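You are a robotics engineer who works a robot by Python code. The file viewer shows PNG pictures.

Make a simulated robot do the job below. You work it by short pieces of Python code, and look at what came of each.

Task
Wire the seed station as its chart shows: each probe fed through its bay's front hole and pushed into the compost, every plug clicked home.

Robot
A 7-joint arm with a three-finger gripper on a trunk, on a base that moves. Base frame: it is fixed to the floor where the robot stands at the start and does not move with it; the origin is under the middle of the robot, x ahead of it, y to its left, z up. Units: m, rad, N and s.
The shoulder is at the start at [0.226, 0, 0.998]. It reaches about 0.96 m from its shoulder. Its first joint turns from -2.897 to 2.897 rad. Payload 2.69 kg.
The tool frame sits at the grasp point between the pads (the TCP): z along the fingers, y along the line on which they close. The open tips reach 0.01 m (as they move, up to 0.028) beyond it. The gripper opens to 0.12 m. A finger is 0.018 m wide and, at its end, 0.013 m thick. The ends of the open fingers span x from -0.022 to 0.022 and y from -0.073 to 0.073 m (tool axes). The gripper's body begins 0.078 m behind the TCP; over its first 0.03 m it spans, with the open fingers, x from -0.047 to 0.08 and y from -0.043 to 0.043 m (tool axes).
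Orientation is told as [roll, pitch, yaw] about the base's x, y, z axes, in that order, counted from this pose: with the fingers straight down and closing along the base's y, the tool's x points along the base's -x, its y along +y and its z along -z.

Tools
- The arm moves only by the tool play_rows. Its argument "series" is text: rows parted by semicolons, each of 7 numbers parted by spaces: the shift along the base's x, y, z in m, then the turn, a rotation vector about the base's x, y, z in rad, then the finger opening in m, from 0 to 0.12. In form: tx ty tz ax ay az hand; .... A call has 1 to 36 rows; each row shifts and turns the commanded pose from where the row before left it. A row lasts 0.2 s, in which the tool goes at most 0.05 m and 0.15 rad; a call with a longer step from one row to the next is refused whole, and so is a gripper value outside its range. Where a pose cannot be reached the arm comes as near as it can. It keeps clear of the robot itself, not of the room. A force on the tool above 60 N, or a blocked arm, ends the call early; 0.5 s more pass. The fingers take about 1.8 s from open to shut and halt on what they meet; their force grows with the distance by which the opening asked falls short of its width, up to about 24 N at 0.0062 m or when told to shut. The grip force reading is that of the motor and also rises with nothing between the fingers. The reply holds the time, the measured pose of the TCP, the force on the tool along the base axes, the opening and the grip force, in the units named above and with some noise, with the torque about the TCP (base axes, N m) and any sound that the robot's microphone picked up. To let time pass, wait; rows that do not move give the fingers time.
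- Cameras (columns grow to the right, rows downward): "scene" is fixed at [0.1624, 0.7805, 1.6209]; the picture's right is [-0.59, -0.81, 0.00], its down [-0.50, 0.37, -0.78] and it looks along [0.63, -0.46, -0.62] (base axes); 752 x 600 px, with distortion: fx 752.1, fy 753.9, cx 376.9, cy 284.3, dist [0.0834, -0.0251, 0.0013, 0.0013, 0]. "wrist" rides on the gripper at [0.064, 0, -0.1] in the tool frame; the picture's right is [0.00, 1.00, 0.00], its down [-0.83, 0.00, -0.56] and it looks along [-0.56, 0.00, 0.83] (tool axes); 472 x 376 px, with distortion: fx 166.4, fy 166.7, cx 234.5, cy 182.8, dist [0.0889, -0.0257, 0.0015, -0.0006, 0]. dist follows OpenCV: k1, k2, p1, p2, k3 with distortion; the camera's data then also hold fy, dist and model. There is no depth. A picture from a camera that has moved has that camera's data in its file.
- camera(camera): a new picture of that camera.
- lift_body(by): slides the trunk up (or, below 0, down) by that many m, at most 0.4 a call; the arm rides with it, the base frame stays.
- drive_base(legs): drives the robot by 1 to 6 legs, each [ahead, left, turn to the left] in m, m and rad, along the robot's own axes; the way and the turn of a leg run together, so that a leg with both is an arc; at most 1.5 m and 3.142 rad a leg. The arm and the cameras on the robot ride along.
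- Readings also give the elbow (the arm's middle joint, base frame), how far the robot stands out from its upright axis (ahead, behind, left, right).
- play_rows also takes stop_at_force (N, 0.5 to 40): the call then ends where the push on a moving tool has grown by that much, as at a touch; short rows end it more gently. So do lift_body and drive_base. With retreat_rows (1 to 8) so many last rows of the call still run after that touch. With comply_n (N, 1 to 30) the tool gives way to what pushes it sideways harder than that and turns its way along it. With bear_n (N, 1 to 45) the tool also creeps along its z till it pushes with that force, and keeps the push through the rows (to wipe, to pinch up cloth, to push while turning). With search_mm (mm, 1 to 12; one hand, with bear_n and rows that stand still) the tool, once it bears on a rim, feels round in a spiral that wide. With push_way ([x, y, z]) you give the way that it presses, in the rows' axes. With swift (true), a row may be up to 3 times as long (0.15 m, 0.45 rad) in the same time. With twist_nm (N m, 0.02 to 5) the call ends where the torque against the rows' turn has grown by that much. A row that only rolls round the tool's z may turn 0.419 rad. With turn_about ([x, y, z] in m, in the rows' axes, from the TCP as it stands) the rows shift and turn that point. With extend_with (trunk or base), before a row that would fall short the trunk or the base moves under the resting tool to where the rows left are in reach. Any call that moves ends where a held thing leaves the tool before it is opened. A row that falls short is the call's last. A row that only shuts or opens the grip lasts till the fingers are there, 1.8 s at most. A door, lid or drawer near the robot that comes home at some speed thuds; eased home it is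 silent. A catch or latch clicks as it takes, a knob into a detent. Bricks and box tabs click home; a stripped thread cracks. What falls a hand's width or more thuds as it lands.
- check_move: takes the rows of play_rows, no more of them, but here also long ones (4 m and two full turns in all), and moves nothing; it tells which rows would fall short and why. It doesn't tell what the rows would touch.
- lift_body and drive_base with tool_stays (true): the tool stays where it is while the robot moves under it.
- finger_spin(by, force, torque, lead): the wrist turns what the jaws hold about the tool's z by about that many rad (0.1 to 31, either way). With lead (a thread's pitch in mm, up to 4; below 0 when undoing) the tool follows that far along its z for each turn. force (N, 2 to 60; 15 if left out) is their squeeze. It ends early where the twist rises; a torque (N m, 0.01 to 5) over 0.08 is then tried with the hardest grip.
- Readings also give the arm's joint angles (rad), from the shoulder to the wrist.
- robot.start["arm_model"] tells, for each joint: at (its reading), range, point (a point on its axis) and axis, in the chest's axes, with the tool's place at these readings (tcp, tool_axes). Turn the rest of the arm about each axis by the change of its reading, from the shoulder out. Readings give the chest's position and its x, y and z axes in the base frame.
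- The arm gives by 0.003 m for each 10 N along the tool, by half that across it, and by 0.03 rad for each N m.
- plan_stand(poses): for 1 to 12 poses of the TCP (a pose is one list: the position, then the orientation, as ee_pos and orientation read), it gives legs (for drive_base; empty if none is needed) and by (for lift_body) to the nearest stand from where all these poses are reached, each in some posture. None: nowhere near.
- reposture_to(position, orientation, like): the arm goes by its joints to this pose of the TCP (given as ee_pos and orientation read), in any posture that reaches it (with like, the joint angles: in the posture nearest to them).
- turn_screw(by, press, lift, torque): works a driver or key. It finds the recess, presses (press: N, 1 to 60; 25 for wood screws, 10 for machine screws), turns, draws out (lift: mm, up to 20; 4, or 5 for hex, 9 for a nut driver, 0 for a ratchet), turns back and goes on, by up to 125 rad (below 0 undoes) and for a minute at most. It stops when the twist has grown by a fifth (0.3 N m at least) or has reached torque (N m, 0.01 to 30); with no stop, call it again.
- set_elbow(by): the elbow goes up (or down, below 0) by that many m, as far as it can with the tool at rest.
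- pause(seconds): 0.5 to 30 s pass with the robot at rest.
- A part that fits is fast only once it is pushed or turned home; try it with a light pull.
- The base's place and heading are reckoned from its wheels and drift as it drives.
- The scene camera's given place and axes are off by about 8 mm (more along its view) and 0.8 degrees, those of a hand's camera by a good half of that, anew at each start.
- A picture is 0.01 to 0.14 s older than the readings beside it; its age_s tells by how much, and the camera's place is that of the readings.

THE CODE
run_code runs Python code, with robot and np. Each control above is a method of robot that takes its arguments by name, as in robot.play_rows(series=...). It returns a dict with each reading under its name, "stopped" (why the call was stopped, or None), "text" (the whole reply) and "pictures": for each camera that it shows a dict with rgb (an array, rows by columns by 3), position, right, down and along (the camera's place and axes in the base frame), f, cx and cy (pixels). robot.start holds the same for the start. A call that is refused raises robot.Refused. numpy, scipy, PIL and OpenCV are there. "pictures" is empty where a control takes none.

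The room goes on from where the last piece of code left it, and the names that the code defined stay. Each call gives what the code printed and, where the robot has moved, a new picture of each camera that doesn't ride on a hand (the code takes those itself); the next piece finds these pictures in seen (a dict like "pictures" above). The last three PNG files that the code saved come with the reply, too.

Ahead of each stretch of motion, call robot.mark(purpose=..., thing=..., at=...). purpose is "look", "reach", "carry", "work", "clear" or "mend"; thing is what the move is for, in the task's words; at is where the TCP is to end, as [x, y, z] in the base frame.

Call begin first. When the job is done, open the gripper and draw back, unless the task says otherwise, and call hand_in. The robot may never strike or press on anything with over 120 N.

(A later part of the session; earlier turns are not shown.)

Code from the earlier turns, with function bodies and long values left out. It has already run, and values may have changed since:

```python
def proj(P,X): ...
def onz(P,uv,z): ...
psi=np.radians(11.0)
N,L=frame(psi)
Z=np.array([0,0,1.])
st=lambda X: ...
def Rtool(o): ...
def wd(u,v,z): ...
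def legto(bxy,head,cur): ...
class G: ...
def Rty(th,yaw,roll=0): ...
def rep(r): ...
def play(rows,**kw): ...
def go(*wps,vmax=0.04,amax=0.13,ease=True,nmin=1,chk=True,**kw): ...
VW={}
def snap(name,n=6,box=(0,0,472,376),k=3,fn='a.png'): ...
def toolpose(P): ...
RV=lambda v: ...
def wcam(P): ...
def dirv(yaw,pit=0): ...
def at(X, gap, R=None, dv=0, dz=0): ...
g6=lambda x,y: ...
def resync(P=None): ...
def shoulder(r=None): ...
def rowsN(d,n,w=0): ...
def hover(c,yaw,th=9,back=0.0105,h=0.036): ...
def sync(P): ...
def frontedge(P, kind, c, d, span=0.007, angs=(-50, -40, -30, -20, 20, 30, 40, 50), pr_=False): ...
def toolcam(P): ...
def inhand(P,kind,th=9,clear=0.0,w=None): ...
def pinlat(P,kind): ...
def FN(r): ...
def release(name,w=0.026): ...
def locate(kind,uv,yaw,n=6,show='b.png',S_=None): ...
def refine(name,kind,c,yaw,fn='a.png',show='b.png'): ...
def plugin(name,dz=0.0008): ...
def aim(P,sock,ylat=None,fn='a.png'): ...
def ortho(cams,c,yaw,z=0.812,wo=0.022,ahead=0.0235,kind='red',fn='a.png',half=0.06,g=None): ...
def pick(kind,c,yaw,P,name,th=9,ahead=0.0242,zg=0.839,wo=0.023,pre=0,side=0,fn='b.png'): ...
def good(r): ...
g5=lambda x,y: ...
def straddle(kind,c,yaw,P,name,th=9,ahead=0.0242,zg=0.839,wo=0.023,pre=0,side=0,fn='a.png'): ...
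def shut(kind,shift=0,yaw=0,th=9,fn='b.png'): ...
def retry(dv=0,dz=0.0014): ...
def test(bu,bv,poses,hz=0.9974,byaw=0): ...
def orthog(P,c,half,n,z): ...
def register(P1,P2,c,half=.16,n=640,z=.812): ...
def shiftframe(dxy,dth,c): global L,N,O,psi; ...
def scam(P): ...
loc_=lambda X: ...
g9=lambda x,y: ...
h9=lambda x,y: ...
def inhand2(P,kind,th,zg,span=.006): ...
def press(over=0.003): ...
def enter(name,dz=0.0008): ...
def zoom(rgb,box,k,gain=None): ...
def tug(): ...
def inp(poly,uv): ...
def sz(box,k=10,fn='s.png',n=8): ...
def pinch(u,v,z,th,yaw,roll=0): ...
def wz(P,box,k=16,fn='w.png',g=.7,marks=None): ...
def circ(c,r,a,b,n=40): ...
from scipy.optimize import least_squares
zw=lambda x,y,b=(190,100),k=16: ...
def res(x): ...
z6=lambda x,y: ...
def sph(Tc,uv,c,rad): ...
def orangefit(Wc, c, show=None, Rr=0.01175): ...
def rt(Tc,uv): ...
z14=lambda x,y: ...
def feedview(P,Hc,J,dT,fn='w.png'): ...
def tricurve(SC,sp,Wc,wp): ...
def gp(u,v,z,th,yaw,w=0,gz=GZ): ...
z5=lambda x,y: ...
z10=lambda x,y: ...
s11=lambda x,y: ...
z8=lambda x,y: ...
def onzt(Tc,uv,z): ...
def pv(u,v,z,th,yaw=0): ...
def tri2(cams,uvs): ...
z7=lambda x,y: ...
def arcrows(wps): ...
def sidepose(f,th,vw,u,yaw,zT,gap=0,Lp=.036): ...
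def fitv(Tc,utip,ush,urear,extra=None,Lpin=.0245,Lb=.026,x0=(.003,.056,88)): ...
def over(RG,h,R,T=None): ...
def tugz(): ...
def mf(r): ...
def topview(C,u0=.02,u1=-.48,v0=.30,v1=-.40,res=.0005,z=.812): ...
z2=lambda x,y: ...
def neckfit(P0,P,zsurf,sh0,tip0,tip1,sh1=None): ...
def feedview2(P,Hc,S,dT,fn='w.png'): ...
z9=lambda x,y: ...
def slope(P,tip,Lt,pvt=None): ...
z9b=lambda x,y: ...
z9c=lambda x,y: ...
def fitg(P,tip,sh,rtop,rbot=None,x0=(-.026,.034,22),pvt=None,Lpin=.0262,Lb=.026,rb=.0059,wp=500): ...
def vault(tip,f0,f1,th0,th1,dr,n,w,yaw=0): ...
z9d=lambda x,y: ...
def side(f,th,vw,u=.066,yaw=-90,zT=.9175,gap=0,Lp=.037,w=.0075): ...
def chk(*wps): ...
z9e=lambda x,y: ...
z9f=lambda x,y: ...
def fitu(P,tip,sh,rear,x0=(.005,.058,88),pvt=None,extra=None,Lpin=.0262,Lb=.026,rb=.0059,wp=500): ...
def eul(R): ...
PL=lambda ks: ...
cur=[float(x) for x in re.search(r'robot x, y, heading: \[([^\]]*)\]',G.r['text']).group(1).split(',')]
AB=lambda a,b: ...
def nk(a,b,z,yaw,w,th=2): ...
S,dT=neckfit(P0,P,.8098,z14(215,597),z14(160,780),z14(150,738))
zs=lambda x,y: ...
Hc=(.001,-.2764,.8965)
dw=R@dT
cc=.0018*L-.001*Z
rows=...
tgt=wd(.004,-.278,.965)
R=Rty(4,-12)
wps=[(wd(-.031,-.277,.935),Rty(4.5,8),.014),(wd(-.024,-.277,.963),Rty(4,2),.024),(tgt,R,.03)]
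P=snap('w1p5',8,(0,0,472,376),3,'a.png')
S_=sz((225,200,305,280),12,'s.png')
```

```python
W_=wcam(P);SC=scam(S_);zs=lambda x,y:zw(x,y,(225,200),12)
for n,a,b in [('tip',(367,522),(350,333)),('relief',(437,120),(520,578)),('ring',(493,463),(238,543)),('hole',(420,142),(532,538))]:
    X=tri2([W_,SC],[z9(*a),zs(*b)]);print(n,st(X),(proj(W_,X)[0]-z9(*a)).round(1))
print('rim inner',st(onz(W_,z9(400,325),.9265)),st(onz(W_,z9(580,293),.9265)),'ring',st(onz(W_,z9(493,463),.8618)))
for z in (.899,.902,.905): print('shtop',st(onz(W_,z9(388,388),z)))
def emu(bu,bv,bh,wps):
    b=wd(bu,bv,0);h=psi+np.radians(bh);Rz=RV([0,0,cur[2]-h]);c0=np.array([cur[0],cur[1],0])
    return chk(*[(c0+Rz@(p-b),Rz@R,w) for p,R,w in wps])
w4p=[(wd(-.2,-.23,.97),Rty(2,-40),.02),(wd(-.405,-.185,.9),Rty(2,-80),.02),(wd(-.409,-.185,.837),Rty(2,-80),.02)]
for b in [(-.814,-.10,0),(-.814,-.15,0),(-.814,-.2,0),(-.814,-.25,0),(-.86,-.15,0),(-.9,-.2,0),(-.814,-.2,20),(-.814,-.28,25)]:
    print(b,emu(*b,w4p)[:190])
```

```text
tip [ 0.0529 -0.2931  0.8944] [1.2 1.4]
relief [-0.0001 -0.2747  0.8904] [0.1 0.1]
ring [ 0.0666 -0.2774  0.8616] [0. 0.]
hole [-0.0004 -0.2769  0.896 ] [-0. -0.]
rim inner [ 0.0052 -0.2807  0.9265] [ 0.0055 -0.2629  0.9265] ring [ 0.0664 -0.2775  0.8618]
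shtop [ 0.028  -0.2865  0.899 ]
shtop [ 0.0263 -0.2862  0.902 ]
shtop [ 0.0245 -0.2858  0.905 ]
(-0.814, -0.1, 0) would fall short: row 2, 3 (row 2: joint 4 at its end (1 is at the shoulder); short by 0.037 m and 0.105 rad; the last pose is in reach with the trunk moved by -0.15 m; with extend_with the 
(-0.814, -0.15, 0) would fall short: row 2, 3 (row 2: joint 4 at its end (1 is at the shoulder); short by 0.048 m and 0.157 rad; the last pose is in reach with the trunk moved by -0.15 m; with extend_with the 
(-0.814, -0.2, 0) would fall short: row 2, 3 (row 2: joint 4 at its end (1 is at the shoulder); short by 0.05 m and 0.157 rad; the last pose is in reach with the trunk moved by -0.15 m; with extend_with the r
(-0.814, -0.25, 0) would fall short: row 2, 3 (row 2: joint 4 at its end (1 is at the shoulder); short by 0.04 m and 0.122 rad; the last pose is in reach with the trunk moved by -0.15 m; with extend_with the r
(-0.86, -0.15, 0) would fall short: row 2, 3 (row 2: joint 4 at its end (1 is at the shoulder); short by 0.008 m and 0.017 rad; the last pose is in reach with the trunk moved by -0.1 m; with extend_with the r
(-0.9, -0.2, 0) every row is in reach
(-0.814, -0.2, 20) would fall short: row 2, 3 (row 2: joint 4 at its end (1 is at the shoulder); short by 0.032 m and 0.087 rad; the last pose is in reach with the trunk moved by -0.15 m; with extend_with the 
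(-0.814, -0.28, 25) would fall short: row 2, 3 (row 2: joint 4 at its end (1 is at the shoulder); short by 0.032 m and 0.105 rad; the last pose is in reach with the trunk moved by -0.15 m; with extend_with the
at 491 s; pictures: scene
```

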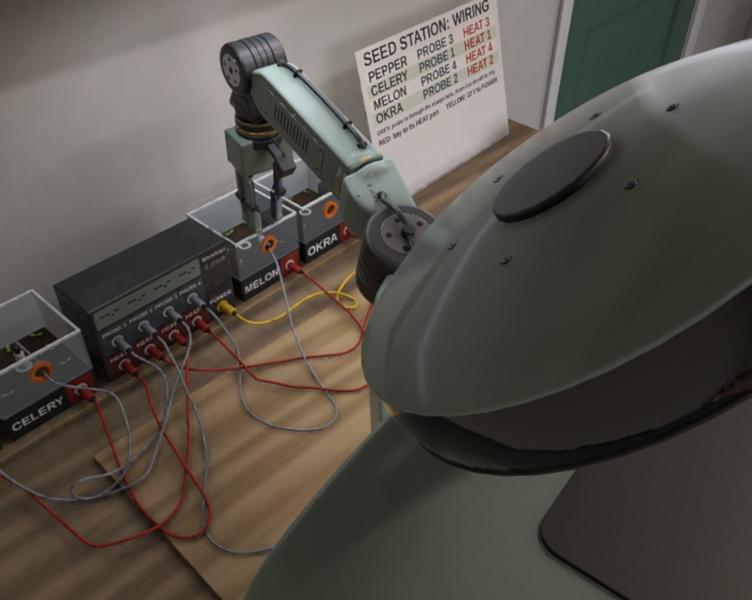

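```python
w4p=[(wd(-.2,-.23,.97),Rty(2,-20),.02),(wd(-.405,-.185,.88),Rty(2,-60),.02),(wd(-.409,-.185,.837),Rty(2,-80),.02)]
w4q=[(wd(-.2,-.23,.97),Rty(2,80),.02),(wd(-.35,-.2,.93),Rty(2,190),.02),(wd(-.409,-.185,.837),Rty(2,280),.02)]
for b in [(-.814,-.34,0),(-.814,-.38,0),(-.83,-.33,0),(-.83,-.38,0),(-.814,-.3,-15),(-.814,-.02,0),(-.83,-.04,0)]:
    print(b,emu(*b,w4p)[:150]);print('     ',emu(*b,w4q)[:150])
```

```text
(-0.814, -0.34, 0) would fall short: row 2, 3 (row 2: joint 4 at its end (1 is at the shoulder); short by 0.005 m and 0.017 rad; the last pose is in reach with the trunk
      would fall short: row 3 (row 3: joint 4 at its end (1 is at the shoulder); short by 0.028 m and 0.367 rad; the last pose is in reach with the trunk mo
(-0.814, -0.38, 0) would fall short: row 3 (row 3: joint 2, 7 at its end (1 is at the shoulder); short by 0.037 m and 0.297 rad; another posture of the arm reaches the l
      every row is in reach
(-0.83, -0.33, 0) would fall short: row 3 (row 3: joint 4 at its end (1 is at the shoulder); short by 0.037 m and 0.279 rad; the last pose is in reach with the trunk mo
      would fall short: row 3 (row 3: joint 4 at its end (1 is at the shoulder); short by 0.021 m and 0.279 rad; the last pose is in reach with the trunk mo
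(-0.83, -0.38, 0) would fall short: row 3 (row 3: joint 2, 7 at its end (1 is at the shoulder); short by 0.031 m and 0.244 rad; another posture of the arm reaches the l
      every row is in reach
(-0.814, -0.3, -15) would fall short: row 3 (row 3: joint 2, 4, 7 at its end (1 is at the shoulder); short by 0.028 m and 0.227 rad; the last pose is in reach with the tr
      would fall short: row 3 (row 3: joint 4 at its end (1 is at the shoulder); short by 0.004 m and 0.052 rad; the last pose is in reach with the trunk mo
(-0.814, -0.02, 0) would fall short: row 2, 3 (row 2: joint 4 at its end (1 is at the shoulder); short by 0.01 m and 0.035 rad; the last pose is in reach with the trunk 
      would fall short: row 3 (row 3: joint 6, 7 at its end (1 is at the shoulder); short by 0.081 m and 1.134 rad; the last pose is in reach with the trunk
(-0.83, -0.04, 0) would fall short: row 2, 3 (row 2: joint 4 at its end (1 is at the shoulder); short by 0.009 m and 0.035 rad; the last pose is in reach with the trunk
      would fall short: row 3 (row 3: joint 6, 7 at its end (1 is at the shoulder); short by 0.075 m and 1.065 rad; the last pose is in reach with the trunk
at 491 s; pictures: scene
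```

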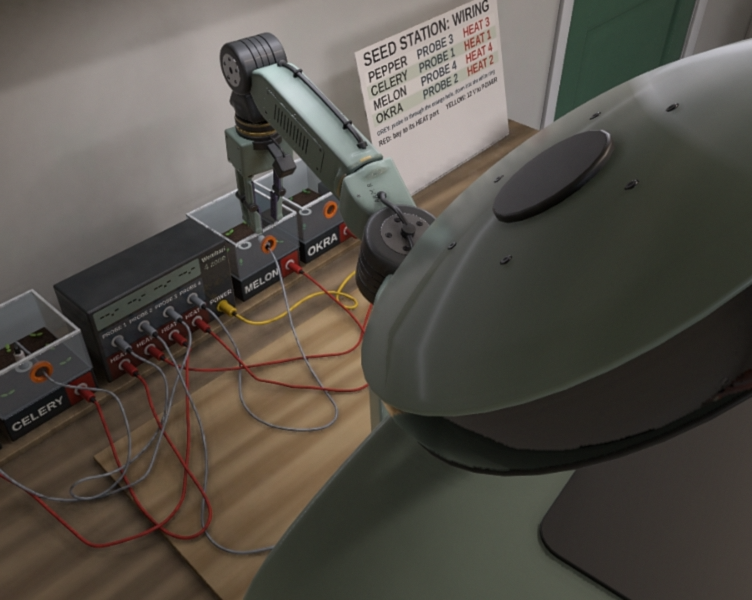

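```python
for b in [(-.89,-.25,0),(-.90,-.22,0),(-.88,-.2,0),(-.91,-.25,0)]: print(b,emu(*b,w4p)[:150])
P1=P;leg=legto(wd(-.814,-.25,0),psi,cur);print(leg)
robot.mark(purpose='reach',thing='melon probe',at=list(map(float,G.p)))
r=robot.drive_base(legs=[leg],tool_stays=True);G.r=r;G.p=np.array(r['ee_pos']);G.R=Rtool(r['orientation']);rep(r);print(r['text'][-600:])
P2=snap('drv2',8,(0,0,472,376),3,'a.png')
wz(P2,(190,120,290,250),9,'w.png')
```

```text
(-0.89, -0.25, 0) every row is in reach
(-0.9, -0.22, 0) every row is in reach
(-0.88, -0.2, 0) would fall short: row 3 (row 3: joint 4 at its end (1 is at the shoulder); short by 0.043 m and 0.349 rad; the last pose is in reach with the trunk mo
(-0.91, -0.25, 0) every row is in reach
[-0.014409617619434828, -0.29417164716952426, -0.0899679637094627]
t 497.4 st [ 0.0026 -0.2811  0.9659] err [0. 0. 0.] rerr [0. 0. 0.] F [ 0.1 -0.1  0.1] w 0.0298 0.0 elb [-0.31 -0.46  1.11] q [ 0.74  1.87 -1.4   1.33  1.77 -1.75  0.85] stop: None
time_s: 497.4
ee_pos: [1.0761, 0.3293, 0.9659]
orientation: [0.003, -0.074, -0.015]
contact_force: [0.1, -0.1, 0.1]
moment: [-0.04, 0.03, -0.04]
grip_width: 0.0298
grip_force: 0.0
joint angles: [0.735, 1.866, -1.396, 1.328, 1.766, -1.754, 0.848]
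elbow: [0.8016, 0.0899, 1.1081]
trunk travel left (down, up): [-0.574, 0.039]
robot x, y, heading: [0.2701, 0.1956, 0.2]
stands out: [0.862, 0.306, 0.306, 0.306]
chest position: [0.3916, 0.2182, 0.9972]
chest axes: [[0.9808, 0.1952, 0.0], [-0.1952, 0.9808, -0.0002], [-0.0001, 0.0002, 1.0]]
at 497 s; pictures: scene, a.png, w.png
```

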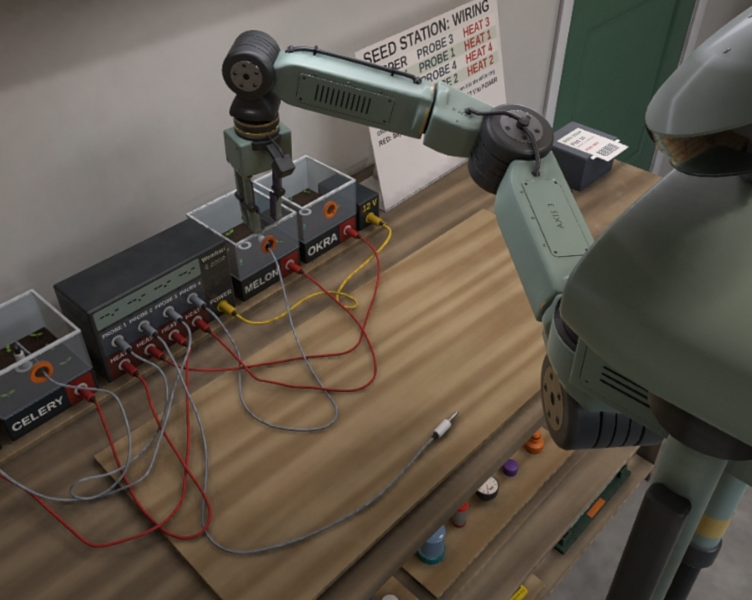

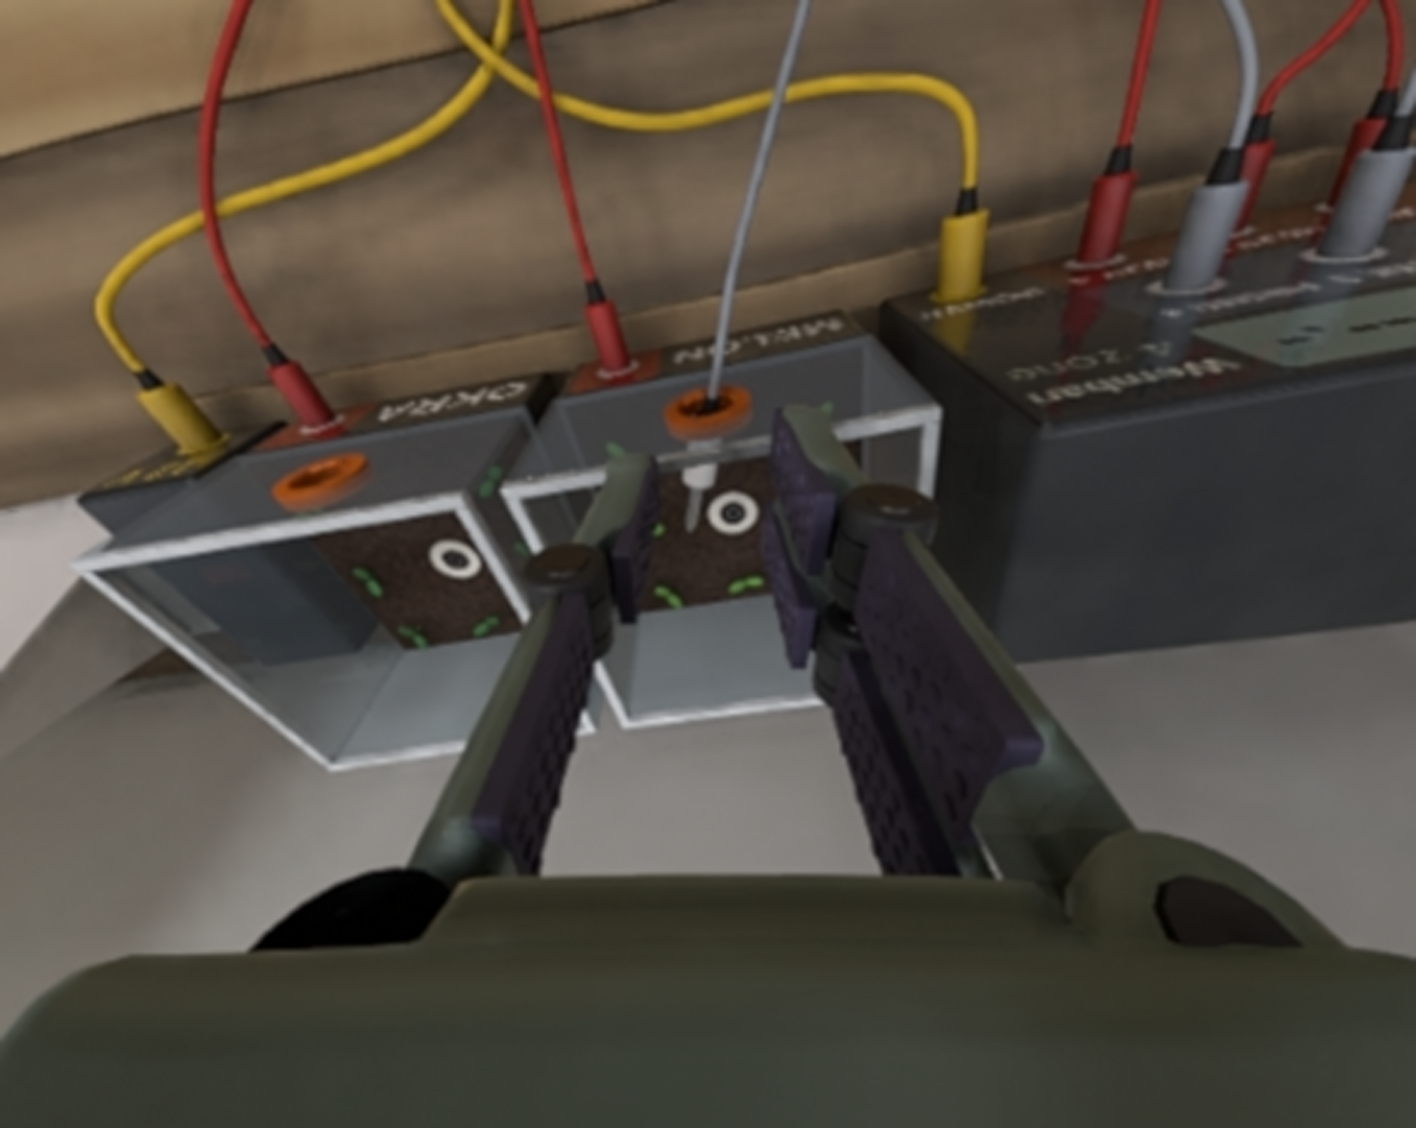

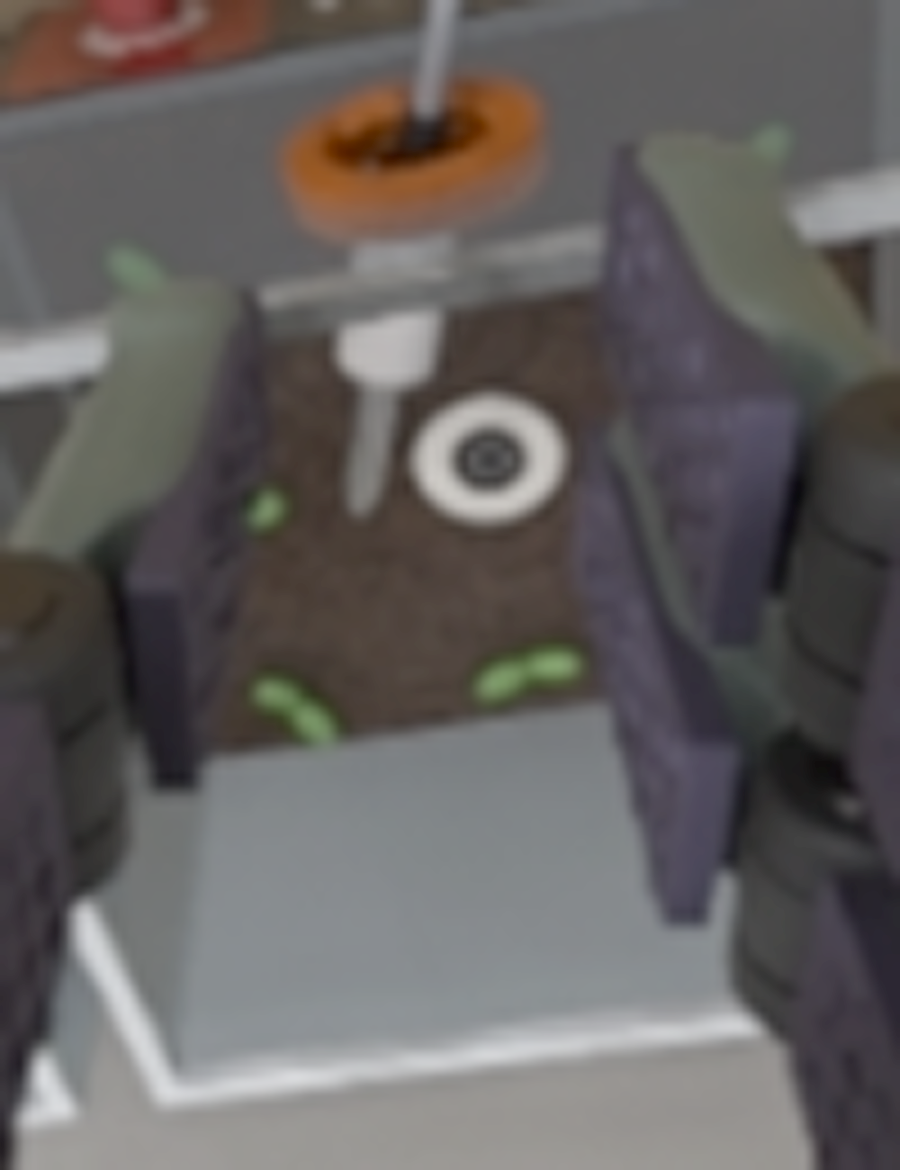

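```python
P2['r']=r
c0=wd(-.02,-.29,0)
x=register(wcam(P1),wcam(P2),c0,half=.16,z=.84)
shiftframe(x[:2]/1e3,x[2]/100,c0)
W_=wcam(P2)
print('ring',st(onz(W_,z9(488,459),.8618)),'hole',st(onz(W_,z9(413,138),.896)),'rim inner',st(onz(W_,z9(400,319),.9265)),st(onz(W_,z9(580,289),.9265)))
print('tip',st(onz(W_,z9(360,519),.896)),'shtop',st(onz(W_,z9(382,385),.8995)),'relief',st(onz(W_,z9(430,116),.8904)))
S_=sz((225,200,305,280),12,'s.png');print(st(G.p),psi)
```

```text
shift mm, rot 0.01rad [ 0.2522 -5.0302 -0.2644] corr 0.9563612303502076
ring [ 0.0659 -0.2772  0.8618] hole [-0.0005 -0.2765  0.896 ] rim inner [ 0.005  -0.2793  0.9265] [ 0.0054 -0.2616  0.9265]
tip [ 0.0491 -0.2935  0.896 ] shtop [ 0.0276 -0.286   0.8995] relief [-0.0004 -0.2744  0.8904]
[ 0.0034 -0.2761  0.9659] 0.19738841882299876
at 497 s; pictures: s.png
```

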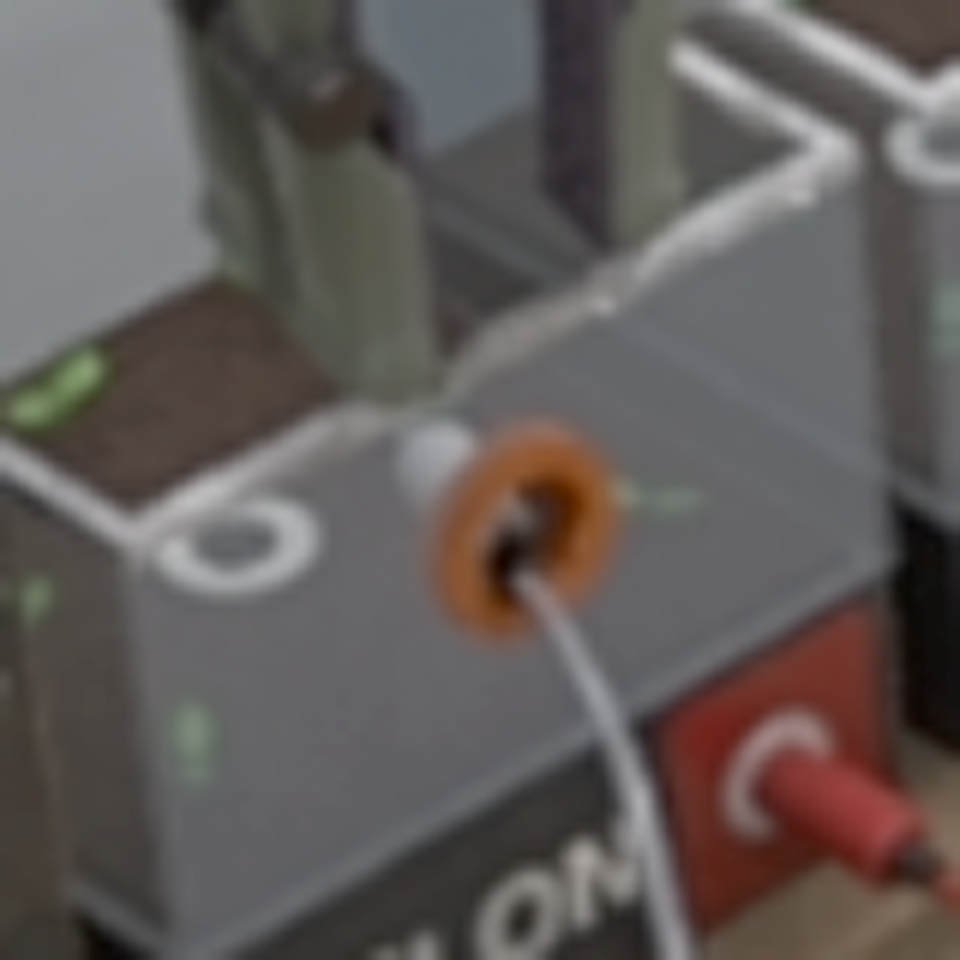

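```python
SC=scam(S_)
o1,d1=rt(SC,zs(432,458))
f_=lambda s:proj(W_,o1+d1*s[0]+.0059*Z)[0]-z9(382,385)
o=least_squares(f_,[np.linalg.norm(wd(.028,-.286,.893)-o1)/np.linalg.norm(d1)]);print('shoulder',st(o1+d1*o.x[0]),o.fun)
R=Rty(0,-19);tgt=wd(.0275,-.2852,.9150)
robot.mark(purpose='reach',thing='melon probe',at=list(map(float,tgt)))
go((wd(.026,-.2845,.960),R,.026),(wd(.0285,-.2852,.947),R,.025),vmax=.02)
P=snap('w1p6',8,(0,0,472,376),3,None)
wz(P,(190,110,290,240),9,'w.png')
```

```text
shoulder [ 0.0314 -0.286   0.8888] [0.7225 0.7259]
t 498.9 st [ 0.0295 -0.285   0.9464] err [ 1.   0.4 -0.6] rerr [-0.3  0.  -0.3] F [ 0.1 -0.1  0.2] w 0.0253 0.1 elb [-0.29 -0.43  1.1 ] q [ 0.64  1.83 -1.44  1.13  1.76 -1.8   0.86] stop: None
   >> joints allow a turn about the tool's z of: [2.094, -3.84]
at 499 s; pictures: scene, w.png
```

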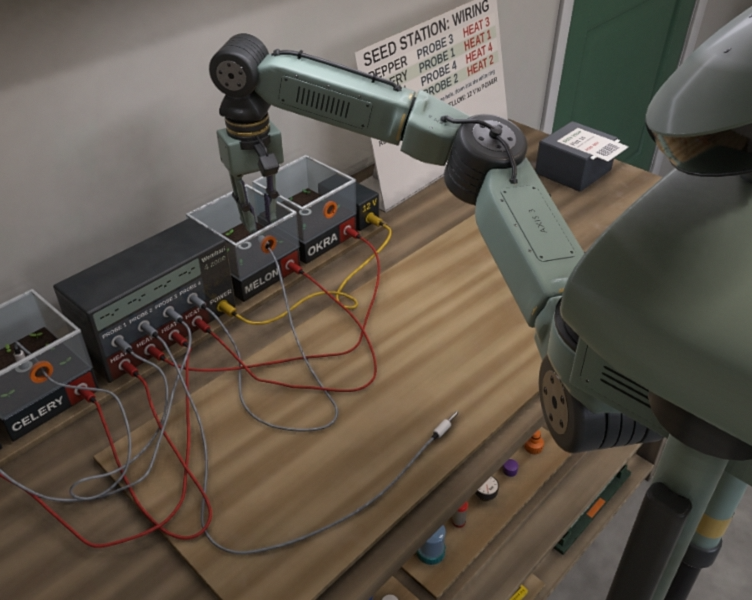

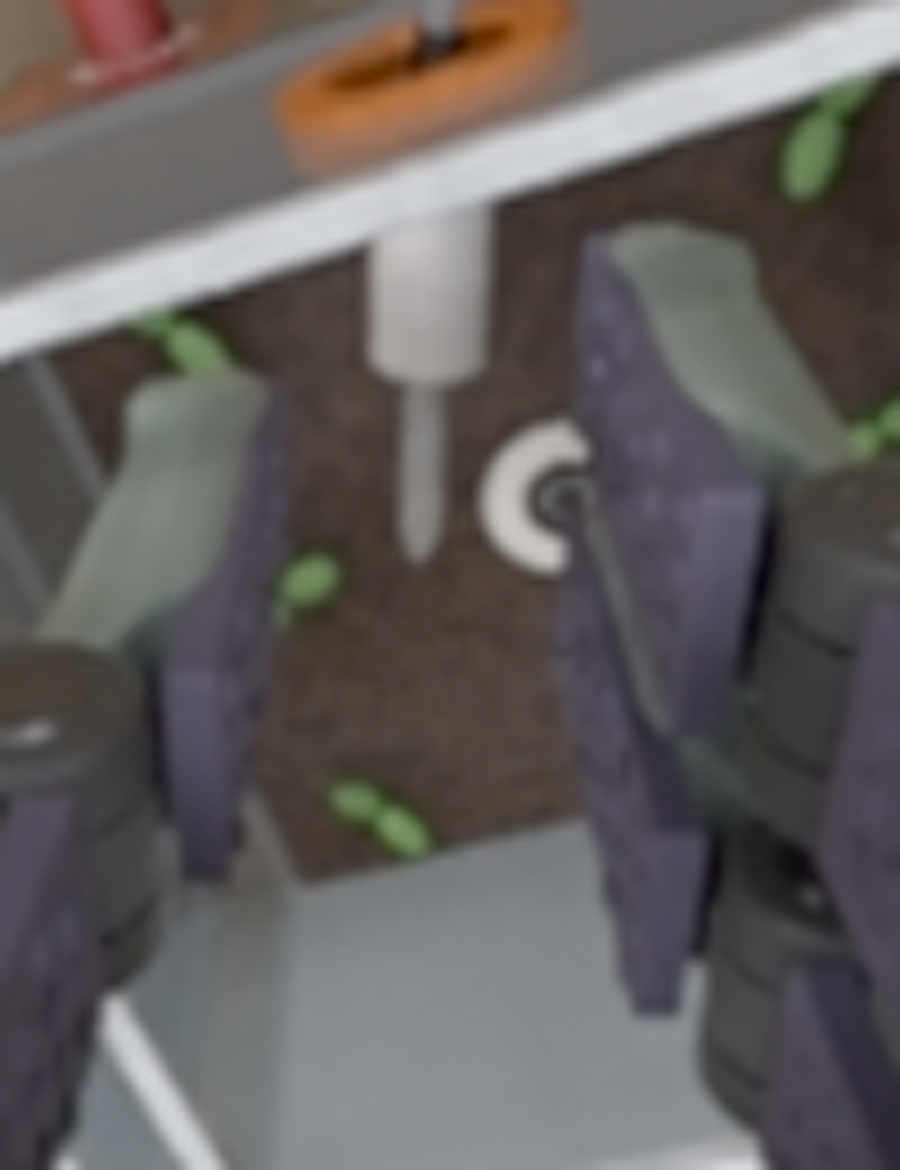

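```python
E_=wcam(P)
for n,a,b in [('tip',(360,519),(417,564)),('shtop',(382,385),(425,383)),('relief',(430,116),(438,38)),('ring',(488,459),(566,497))]:
    X=tri2([W_,E_],[z9(*a),z9b(*b)]);print(n,st(X),(proj(W_,X)[0]-z9(*a)).round(1))
print('tip3',st(tri2([W_,E_,SC],[z9(360,519),z9b(417,564),zs(350,333)])))
print('rim inner',st(onz(E_,z9b(430,218),.9265)),st(onz(E_,z9b(700,130),.9265)))
```

```text
tip [ 0.0556 -0.2955  0.8867] [-0.3  0.1]
shtop [ 0.0312 -0.2869  0.8933] [-0.1  0. ]
relief [-0.0004 -0.2749  0.8902] [-0.4  0.1]
ring [ 0.0659 -0.2774  0.8618] [-0.2  0. ]
tip3 [ 0.0523 -0.2935  0.8945]
rim inner [ 0.0047 -0.2784  0.9265] [ 0.005  -0.2571  0.9265]
at 499 s; pictures: none, as the robot has not moved
```

```python
t=G.p.copy();t[2]=.9102;t+=-.0004*N
r=go((t,G.R,.023),vmax=.009,stop_at_force=3)
if not r['stopped']:
    e=wd(.0292,-.2855,.910)-np.array(r['ee_pos']);e=np.clip(e,-.0015,.0015);print(e@N,e@L,e[2])
    play([list(e)+[0,0,0,.017],[0,0,0,0,0,0,.0075]])
P=snap('w1p7',8,(0,0,472,376),3,None)
wz(P,(190,110,290,240),9,'w.png')
```

```text
t 500.9 st [ 0.0298 -0.2853  0.9084] err [ 1.6  0.2 -1.8] rerr [-0.3  0.  -0.3] F [-0.3 -0.4  0.1] w 0.0231 0.0 elb [-0.29 -0.44  1.08] q [ 0.66  1.79 -1.48  1.18  1.74 -1.74  0.88] stop: None
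   >> joints allow a turn about the tool's z of: [2.094, -3.84]
-0.00055693880002015 -0.00018106669778749222 0.0015
t 501.9 st [ 0.0299 -0.2858  0.911 ] err [ 2.4 -0.  -0.7] rerr [-0.3  0.  -0.3] F [-0.1  0.2 -0.4] w 0.0121 12.0 elb [-0.29 -0.44  1.08] q [ 0.66  1.79 -1.47  1.18  1.74 -1.74  0.88] stop: None
   >> joints allow a turn about the tool's z of: [2.094, -3.84]
at 502 s; pictures: scene, w.png
```

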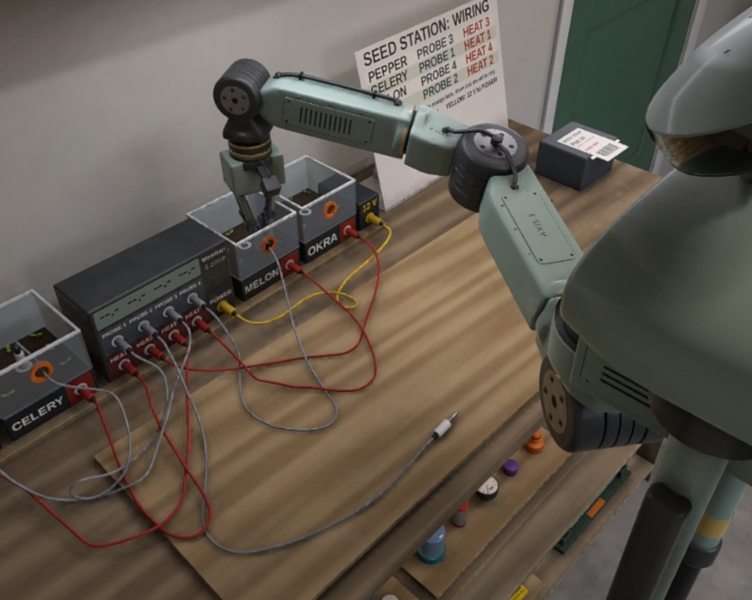

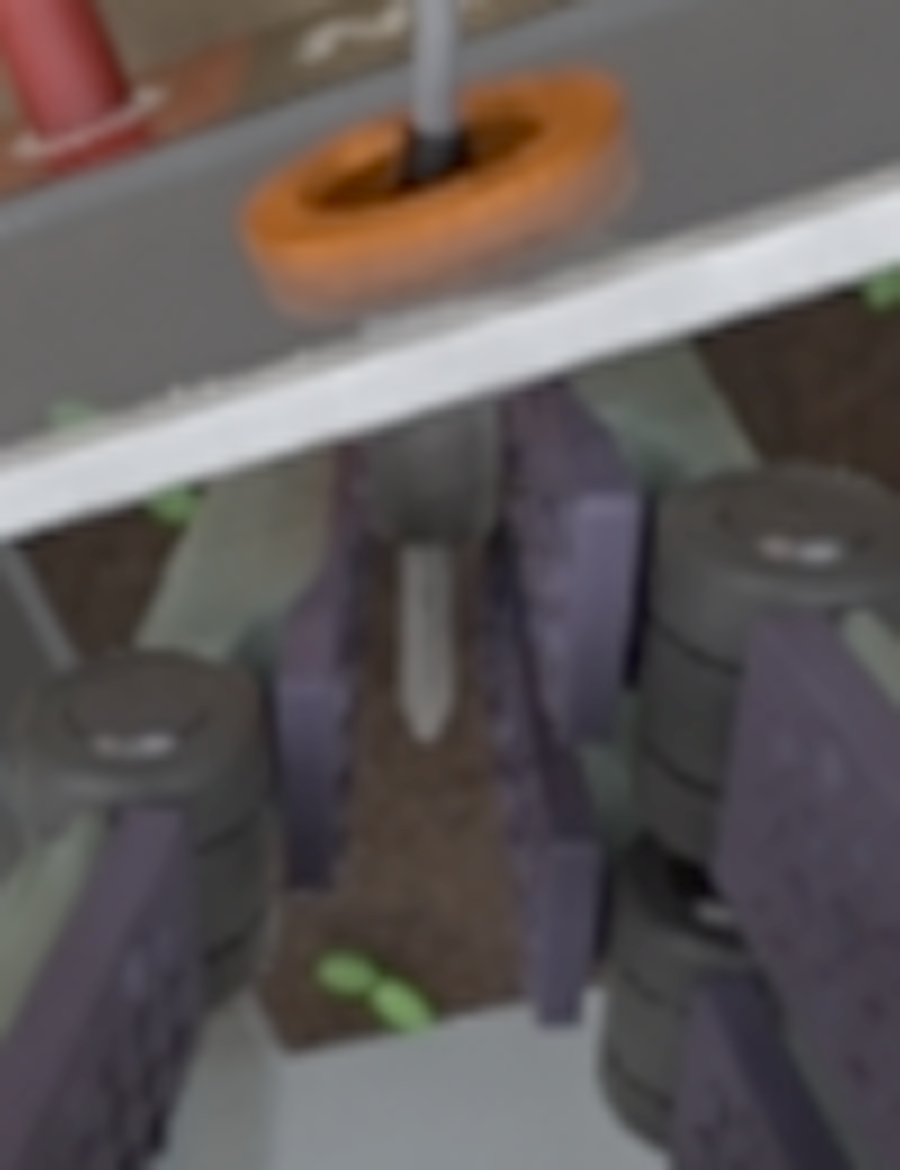

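```python
PVr=np.array([.0065,-.0005,.022])
robot.mark(purpose='work',thing='melon probe',at=list(map(float,G.p-.007*Z)))
d=-.00175*Z+.0001*N
r=play([list(d)+[0,0,0,.0075]]*4+[[0,0,0,0,0,0,.0075]],stop_at_force=7)
P=snap('w1p8',8,(0,0,472,376),3,None)
wz(P,(190,110,290,240),9,'w.png')
slope(VW['w1p7'],z9b(427,745),.0335)
```

```text
t 503.3 st [ 0.0295 -0.2851  0.9043] err [ 1.5  0.6 -0.4] rerr [ 0.2  0.1 -0.4] F [0.1 2.5 3.4] w 0.0114 10.6 elb [-0.29 -0.44  1.07] q [ 0.66  1.78 -1.47  1.19  1.73 -1.74  0.89] stop: None
   >> joints allow a turn about the tool's z of: [2.094, -3.84]
T [-27.    0.   21.8] gamma -0.4 phi -0.4 tip [ 0.0554 -0.2951  0.8895] pivot [ 0.0236 -0.2846  0.8892]
at 503 s; pictures: scene, w.png
```

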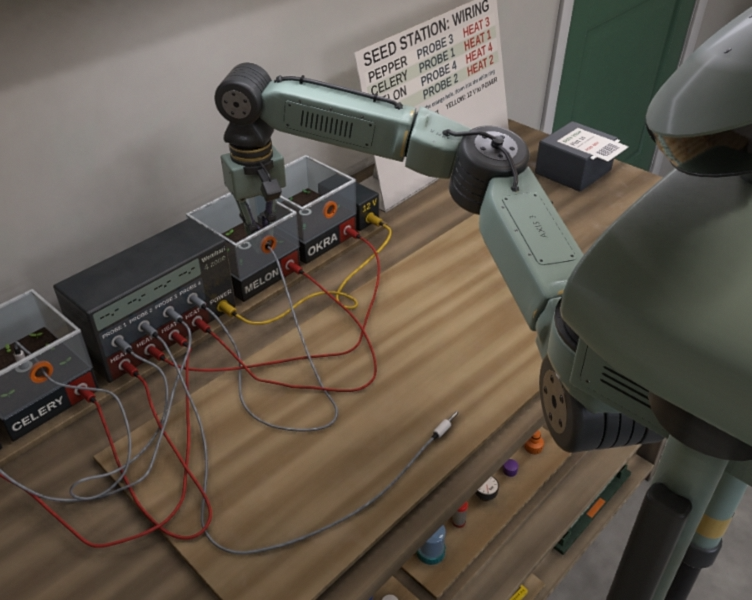

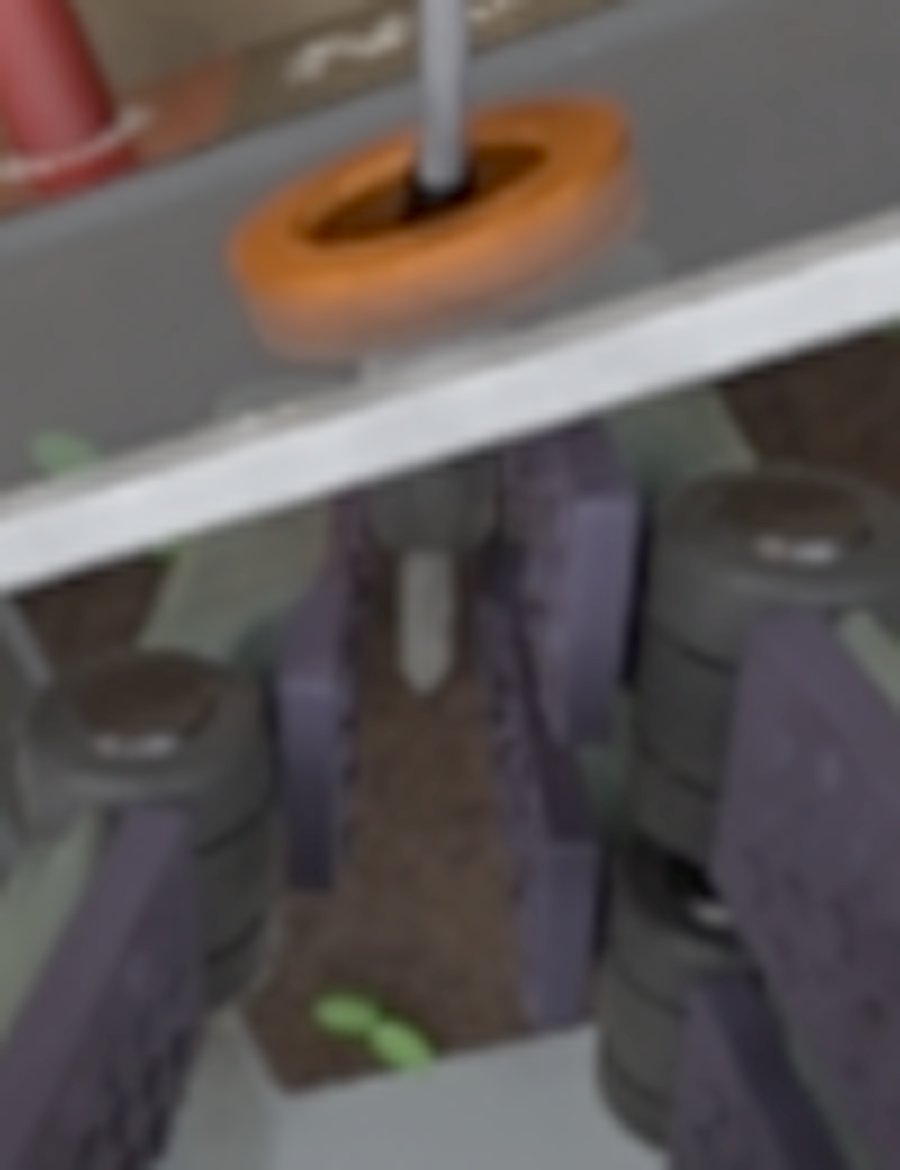

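```python
f=dirv(-18);robot.mark(purpose='carry',thing='melon probe',at=list(map(float,G.p+.038*f)))
rows=[list(.002*f+.0012*Z),list(.005*f+.0004*Z),list(.006*f),list(.005*f),list(.004*f),list(.004*f),list(.006*f),list(.006*f)]
r=play([x+[0,0,0,.0075] for x in rows],stop_at_force=5.5)
P=snap('w1p9',8,(0,0,472,376),3,'a.png')
wz(P,(190,60,290,190),9,'w.png');p_,R_=toolpose(P);print('pivot',st(p_+R_@PVr))
print([st(onz(W_,(x/3-.5,y/3-.5),.9265)) for x,y in [(520,492),(632,720),(922,422)]])
```

```text
t 505.4 st [ 0.0652 -0.2985  0.9038] err [ 1.3 -1.2 -2.5] rerr [ 0.1  0.1 -0.2] F [ 0.1 -0.2  1.3] w 0.0114 11.5 elb [-0.27 -0.41  1.07] q [ 0.56  1.77 -1.49  0.96  1.69 -1.75  0.75] stop: None
   >> joints allow a turn about the tool's z of: [2.269, -3.665]
pivot [ 0.0583 -0.2969  0.8822]
[array([ 0.0025, -0.335 ,  0.9265]), array([ 0.1218, -0.3354,  0.9265]), array([ 0.0043, -0.2179,  0.9265])]
at 505 s; pictures: scene, a.png, w.png
```

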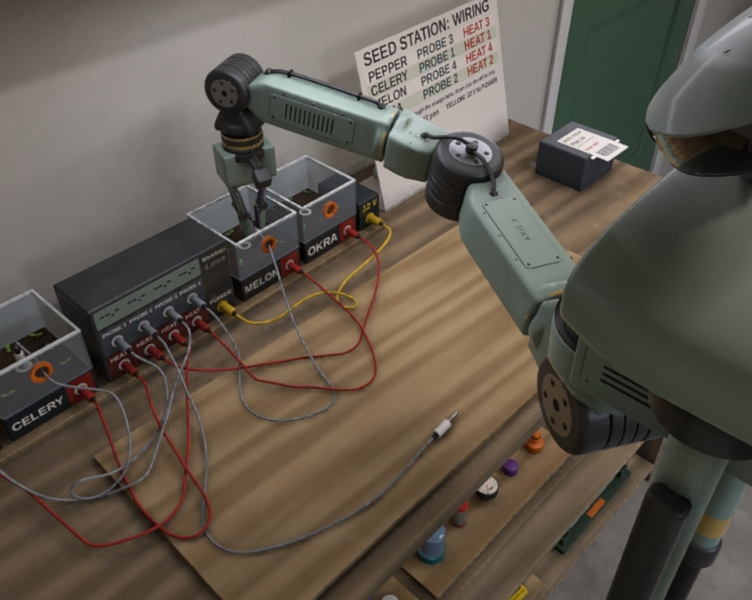

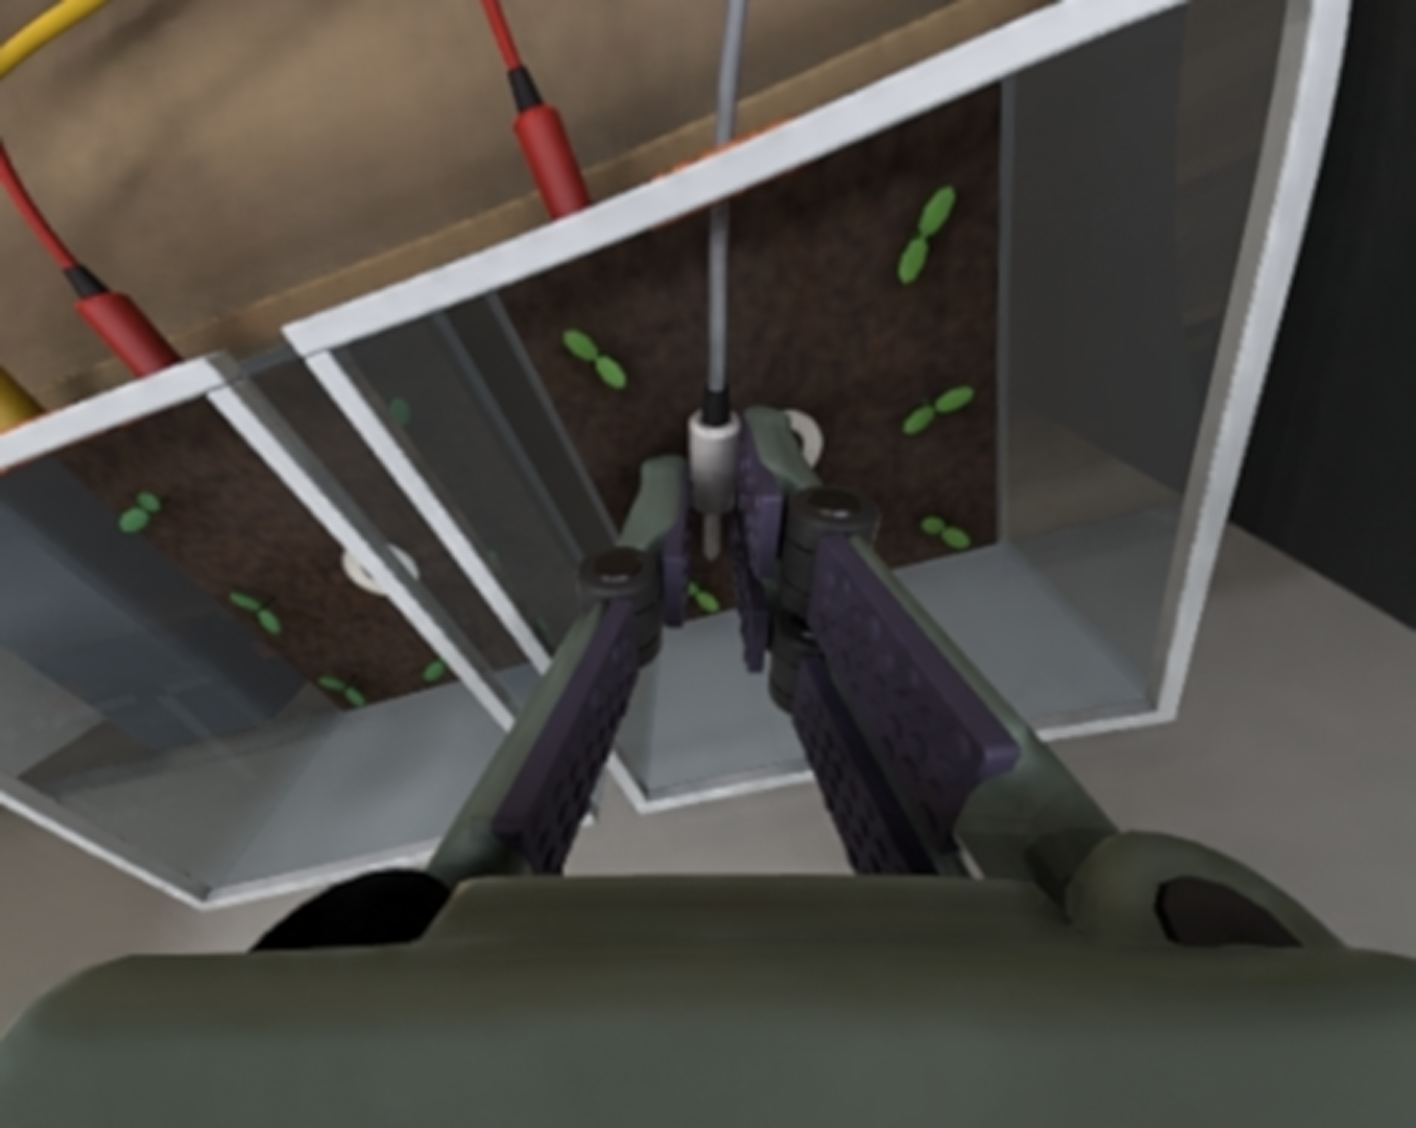

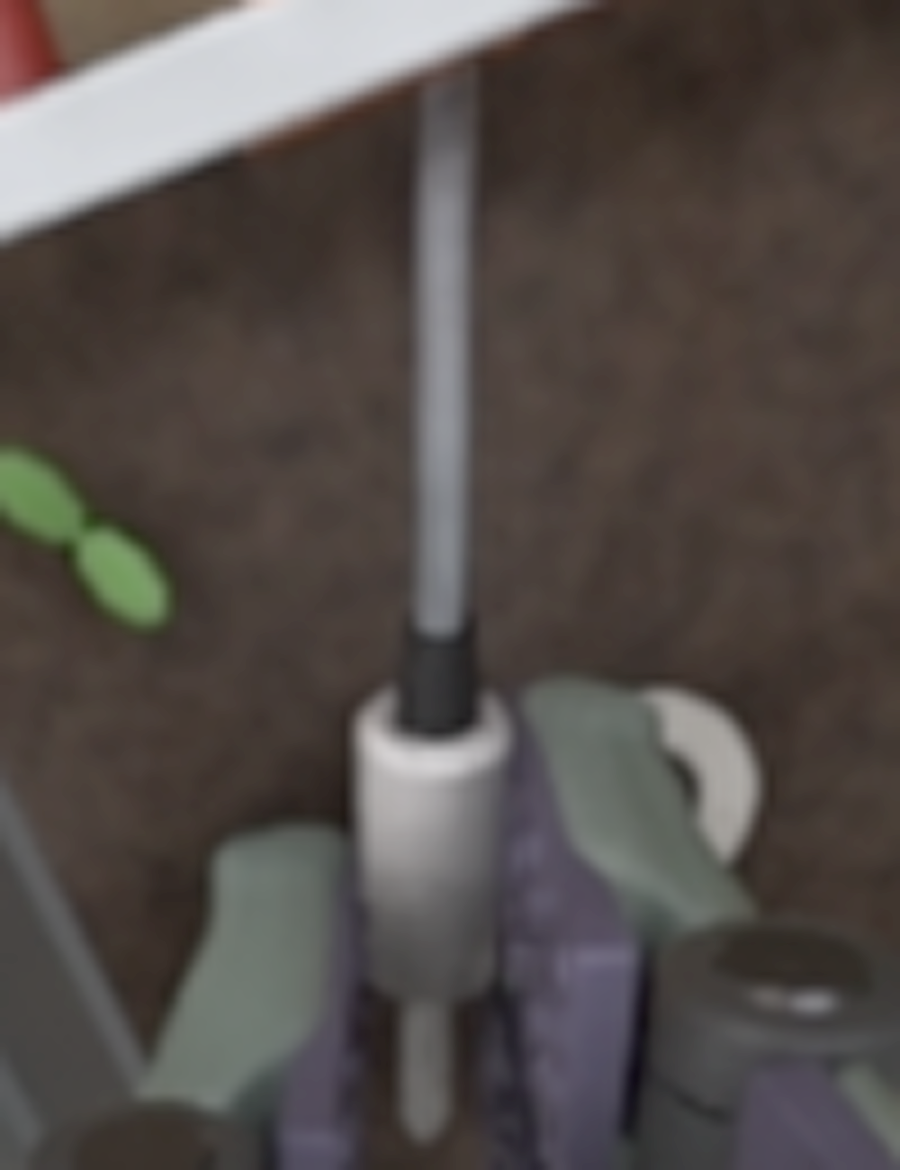

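```python
T,d=fitg(P,z9d(425,1146),z9d(428,1003),z9d(430,780),z9d(432,688),pvt=PVr,x0=(-.028,.03,15))
gam=np.degrees(np.arctan2(d[2],-d[0]));Lp=float((T-PVr)@d);th0=gam-38.5
VWALL=-.3355
wp=side(38.5,th0,VWALL,u=.064,gap=.006,zT=.9172,Lp=Lp)
R1=Rty(-7,-52);wps=[(wd(.067,-.294,.903)-R1@PVr,R1,.0075),wp];print(chk(*wps,side(72,14,VWALL,u=.064,Lp=Lp)))
robot.mark(purpose='carry',thing='melon probe',at=list(map(float,wp[0])))
r=go(*wps,vmax=.02,amax=.12,stop_at_force=5)
P=snap('w1p10',6,(0,0,472,376),3,'a.png')
wz(P,(190,100,290,230),9,'w.png');p_,R_=toolpose(P);print('pivot',st(p_+R_@PVr),'tip',st(p_+R_@T))
```

```text
T [-28.7   0.1  33.4] gamma 16.9 L from pivot 37.0 off 0.6 res [-0.4   1.07 -0.26 -0.29  0.32] tip [ 0.0917 -0.3079  0.8708]
every row is in reach
t 508.7 st [ 0.066  -0.3154  0.9563] err [ 1.6 -0.4 -2. ] rerr [ 0.2  0.1 -0.2] F [ 0.3 -0.5 -0.4] w 0.0114 10.5 elb [-0.28 -0.42  1.07] q [ 0.61  1.77 -1.36  0.76  1.94 -1.78  1.84] stop: None
   >> joints allow a turn about the tool's z of: [1.222, -4.712]
pivot [ 0.0657 -0.3013  0.9388] tip [ 0.0662 -0.3298  0.9152]
at 509 s; pictures: scene, a.png, w.png
```

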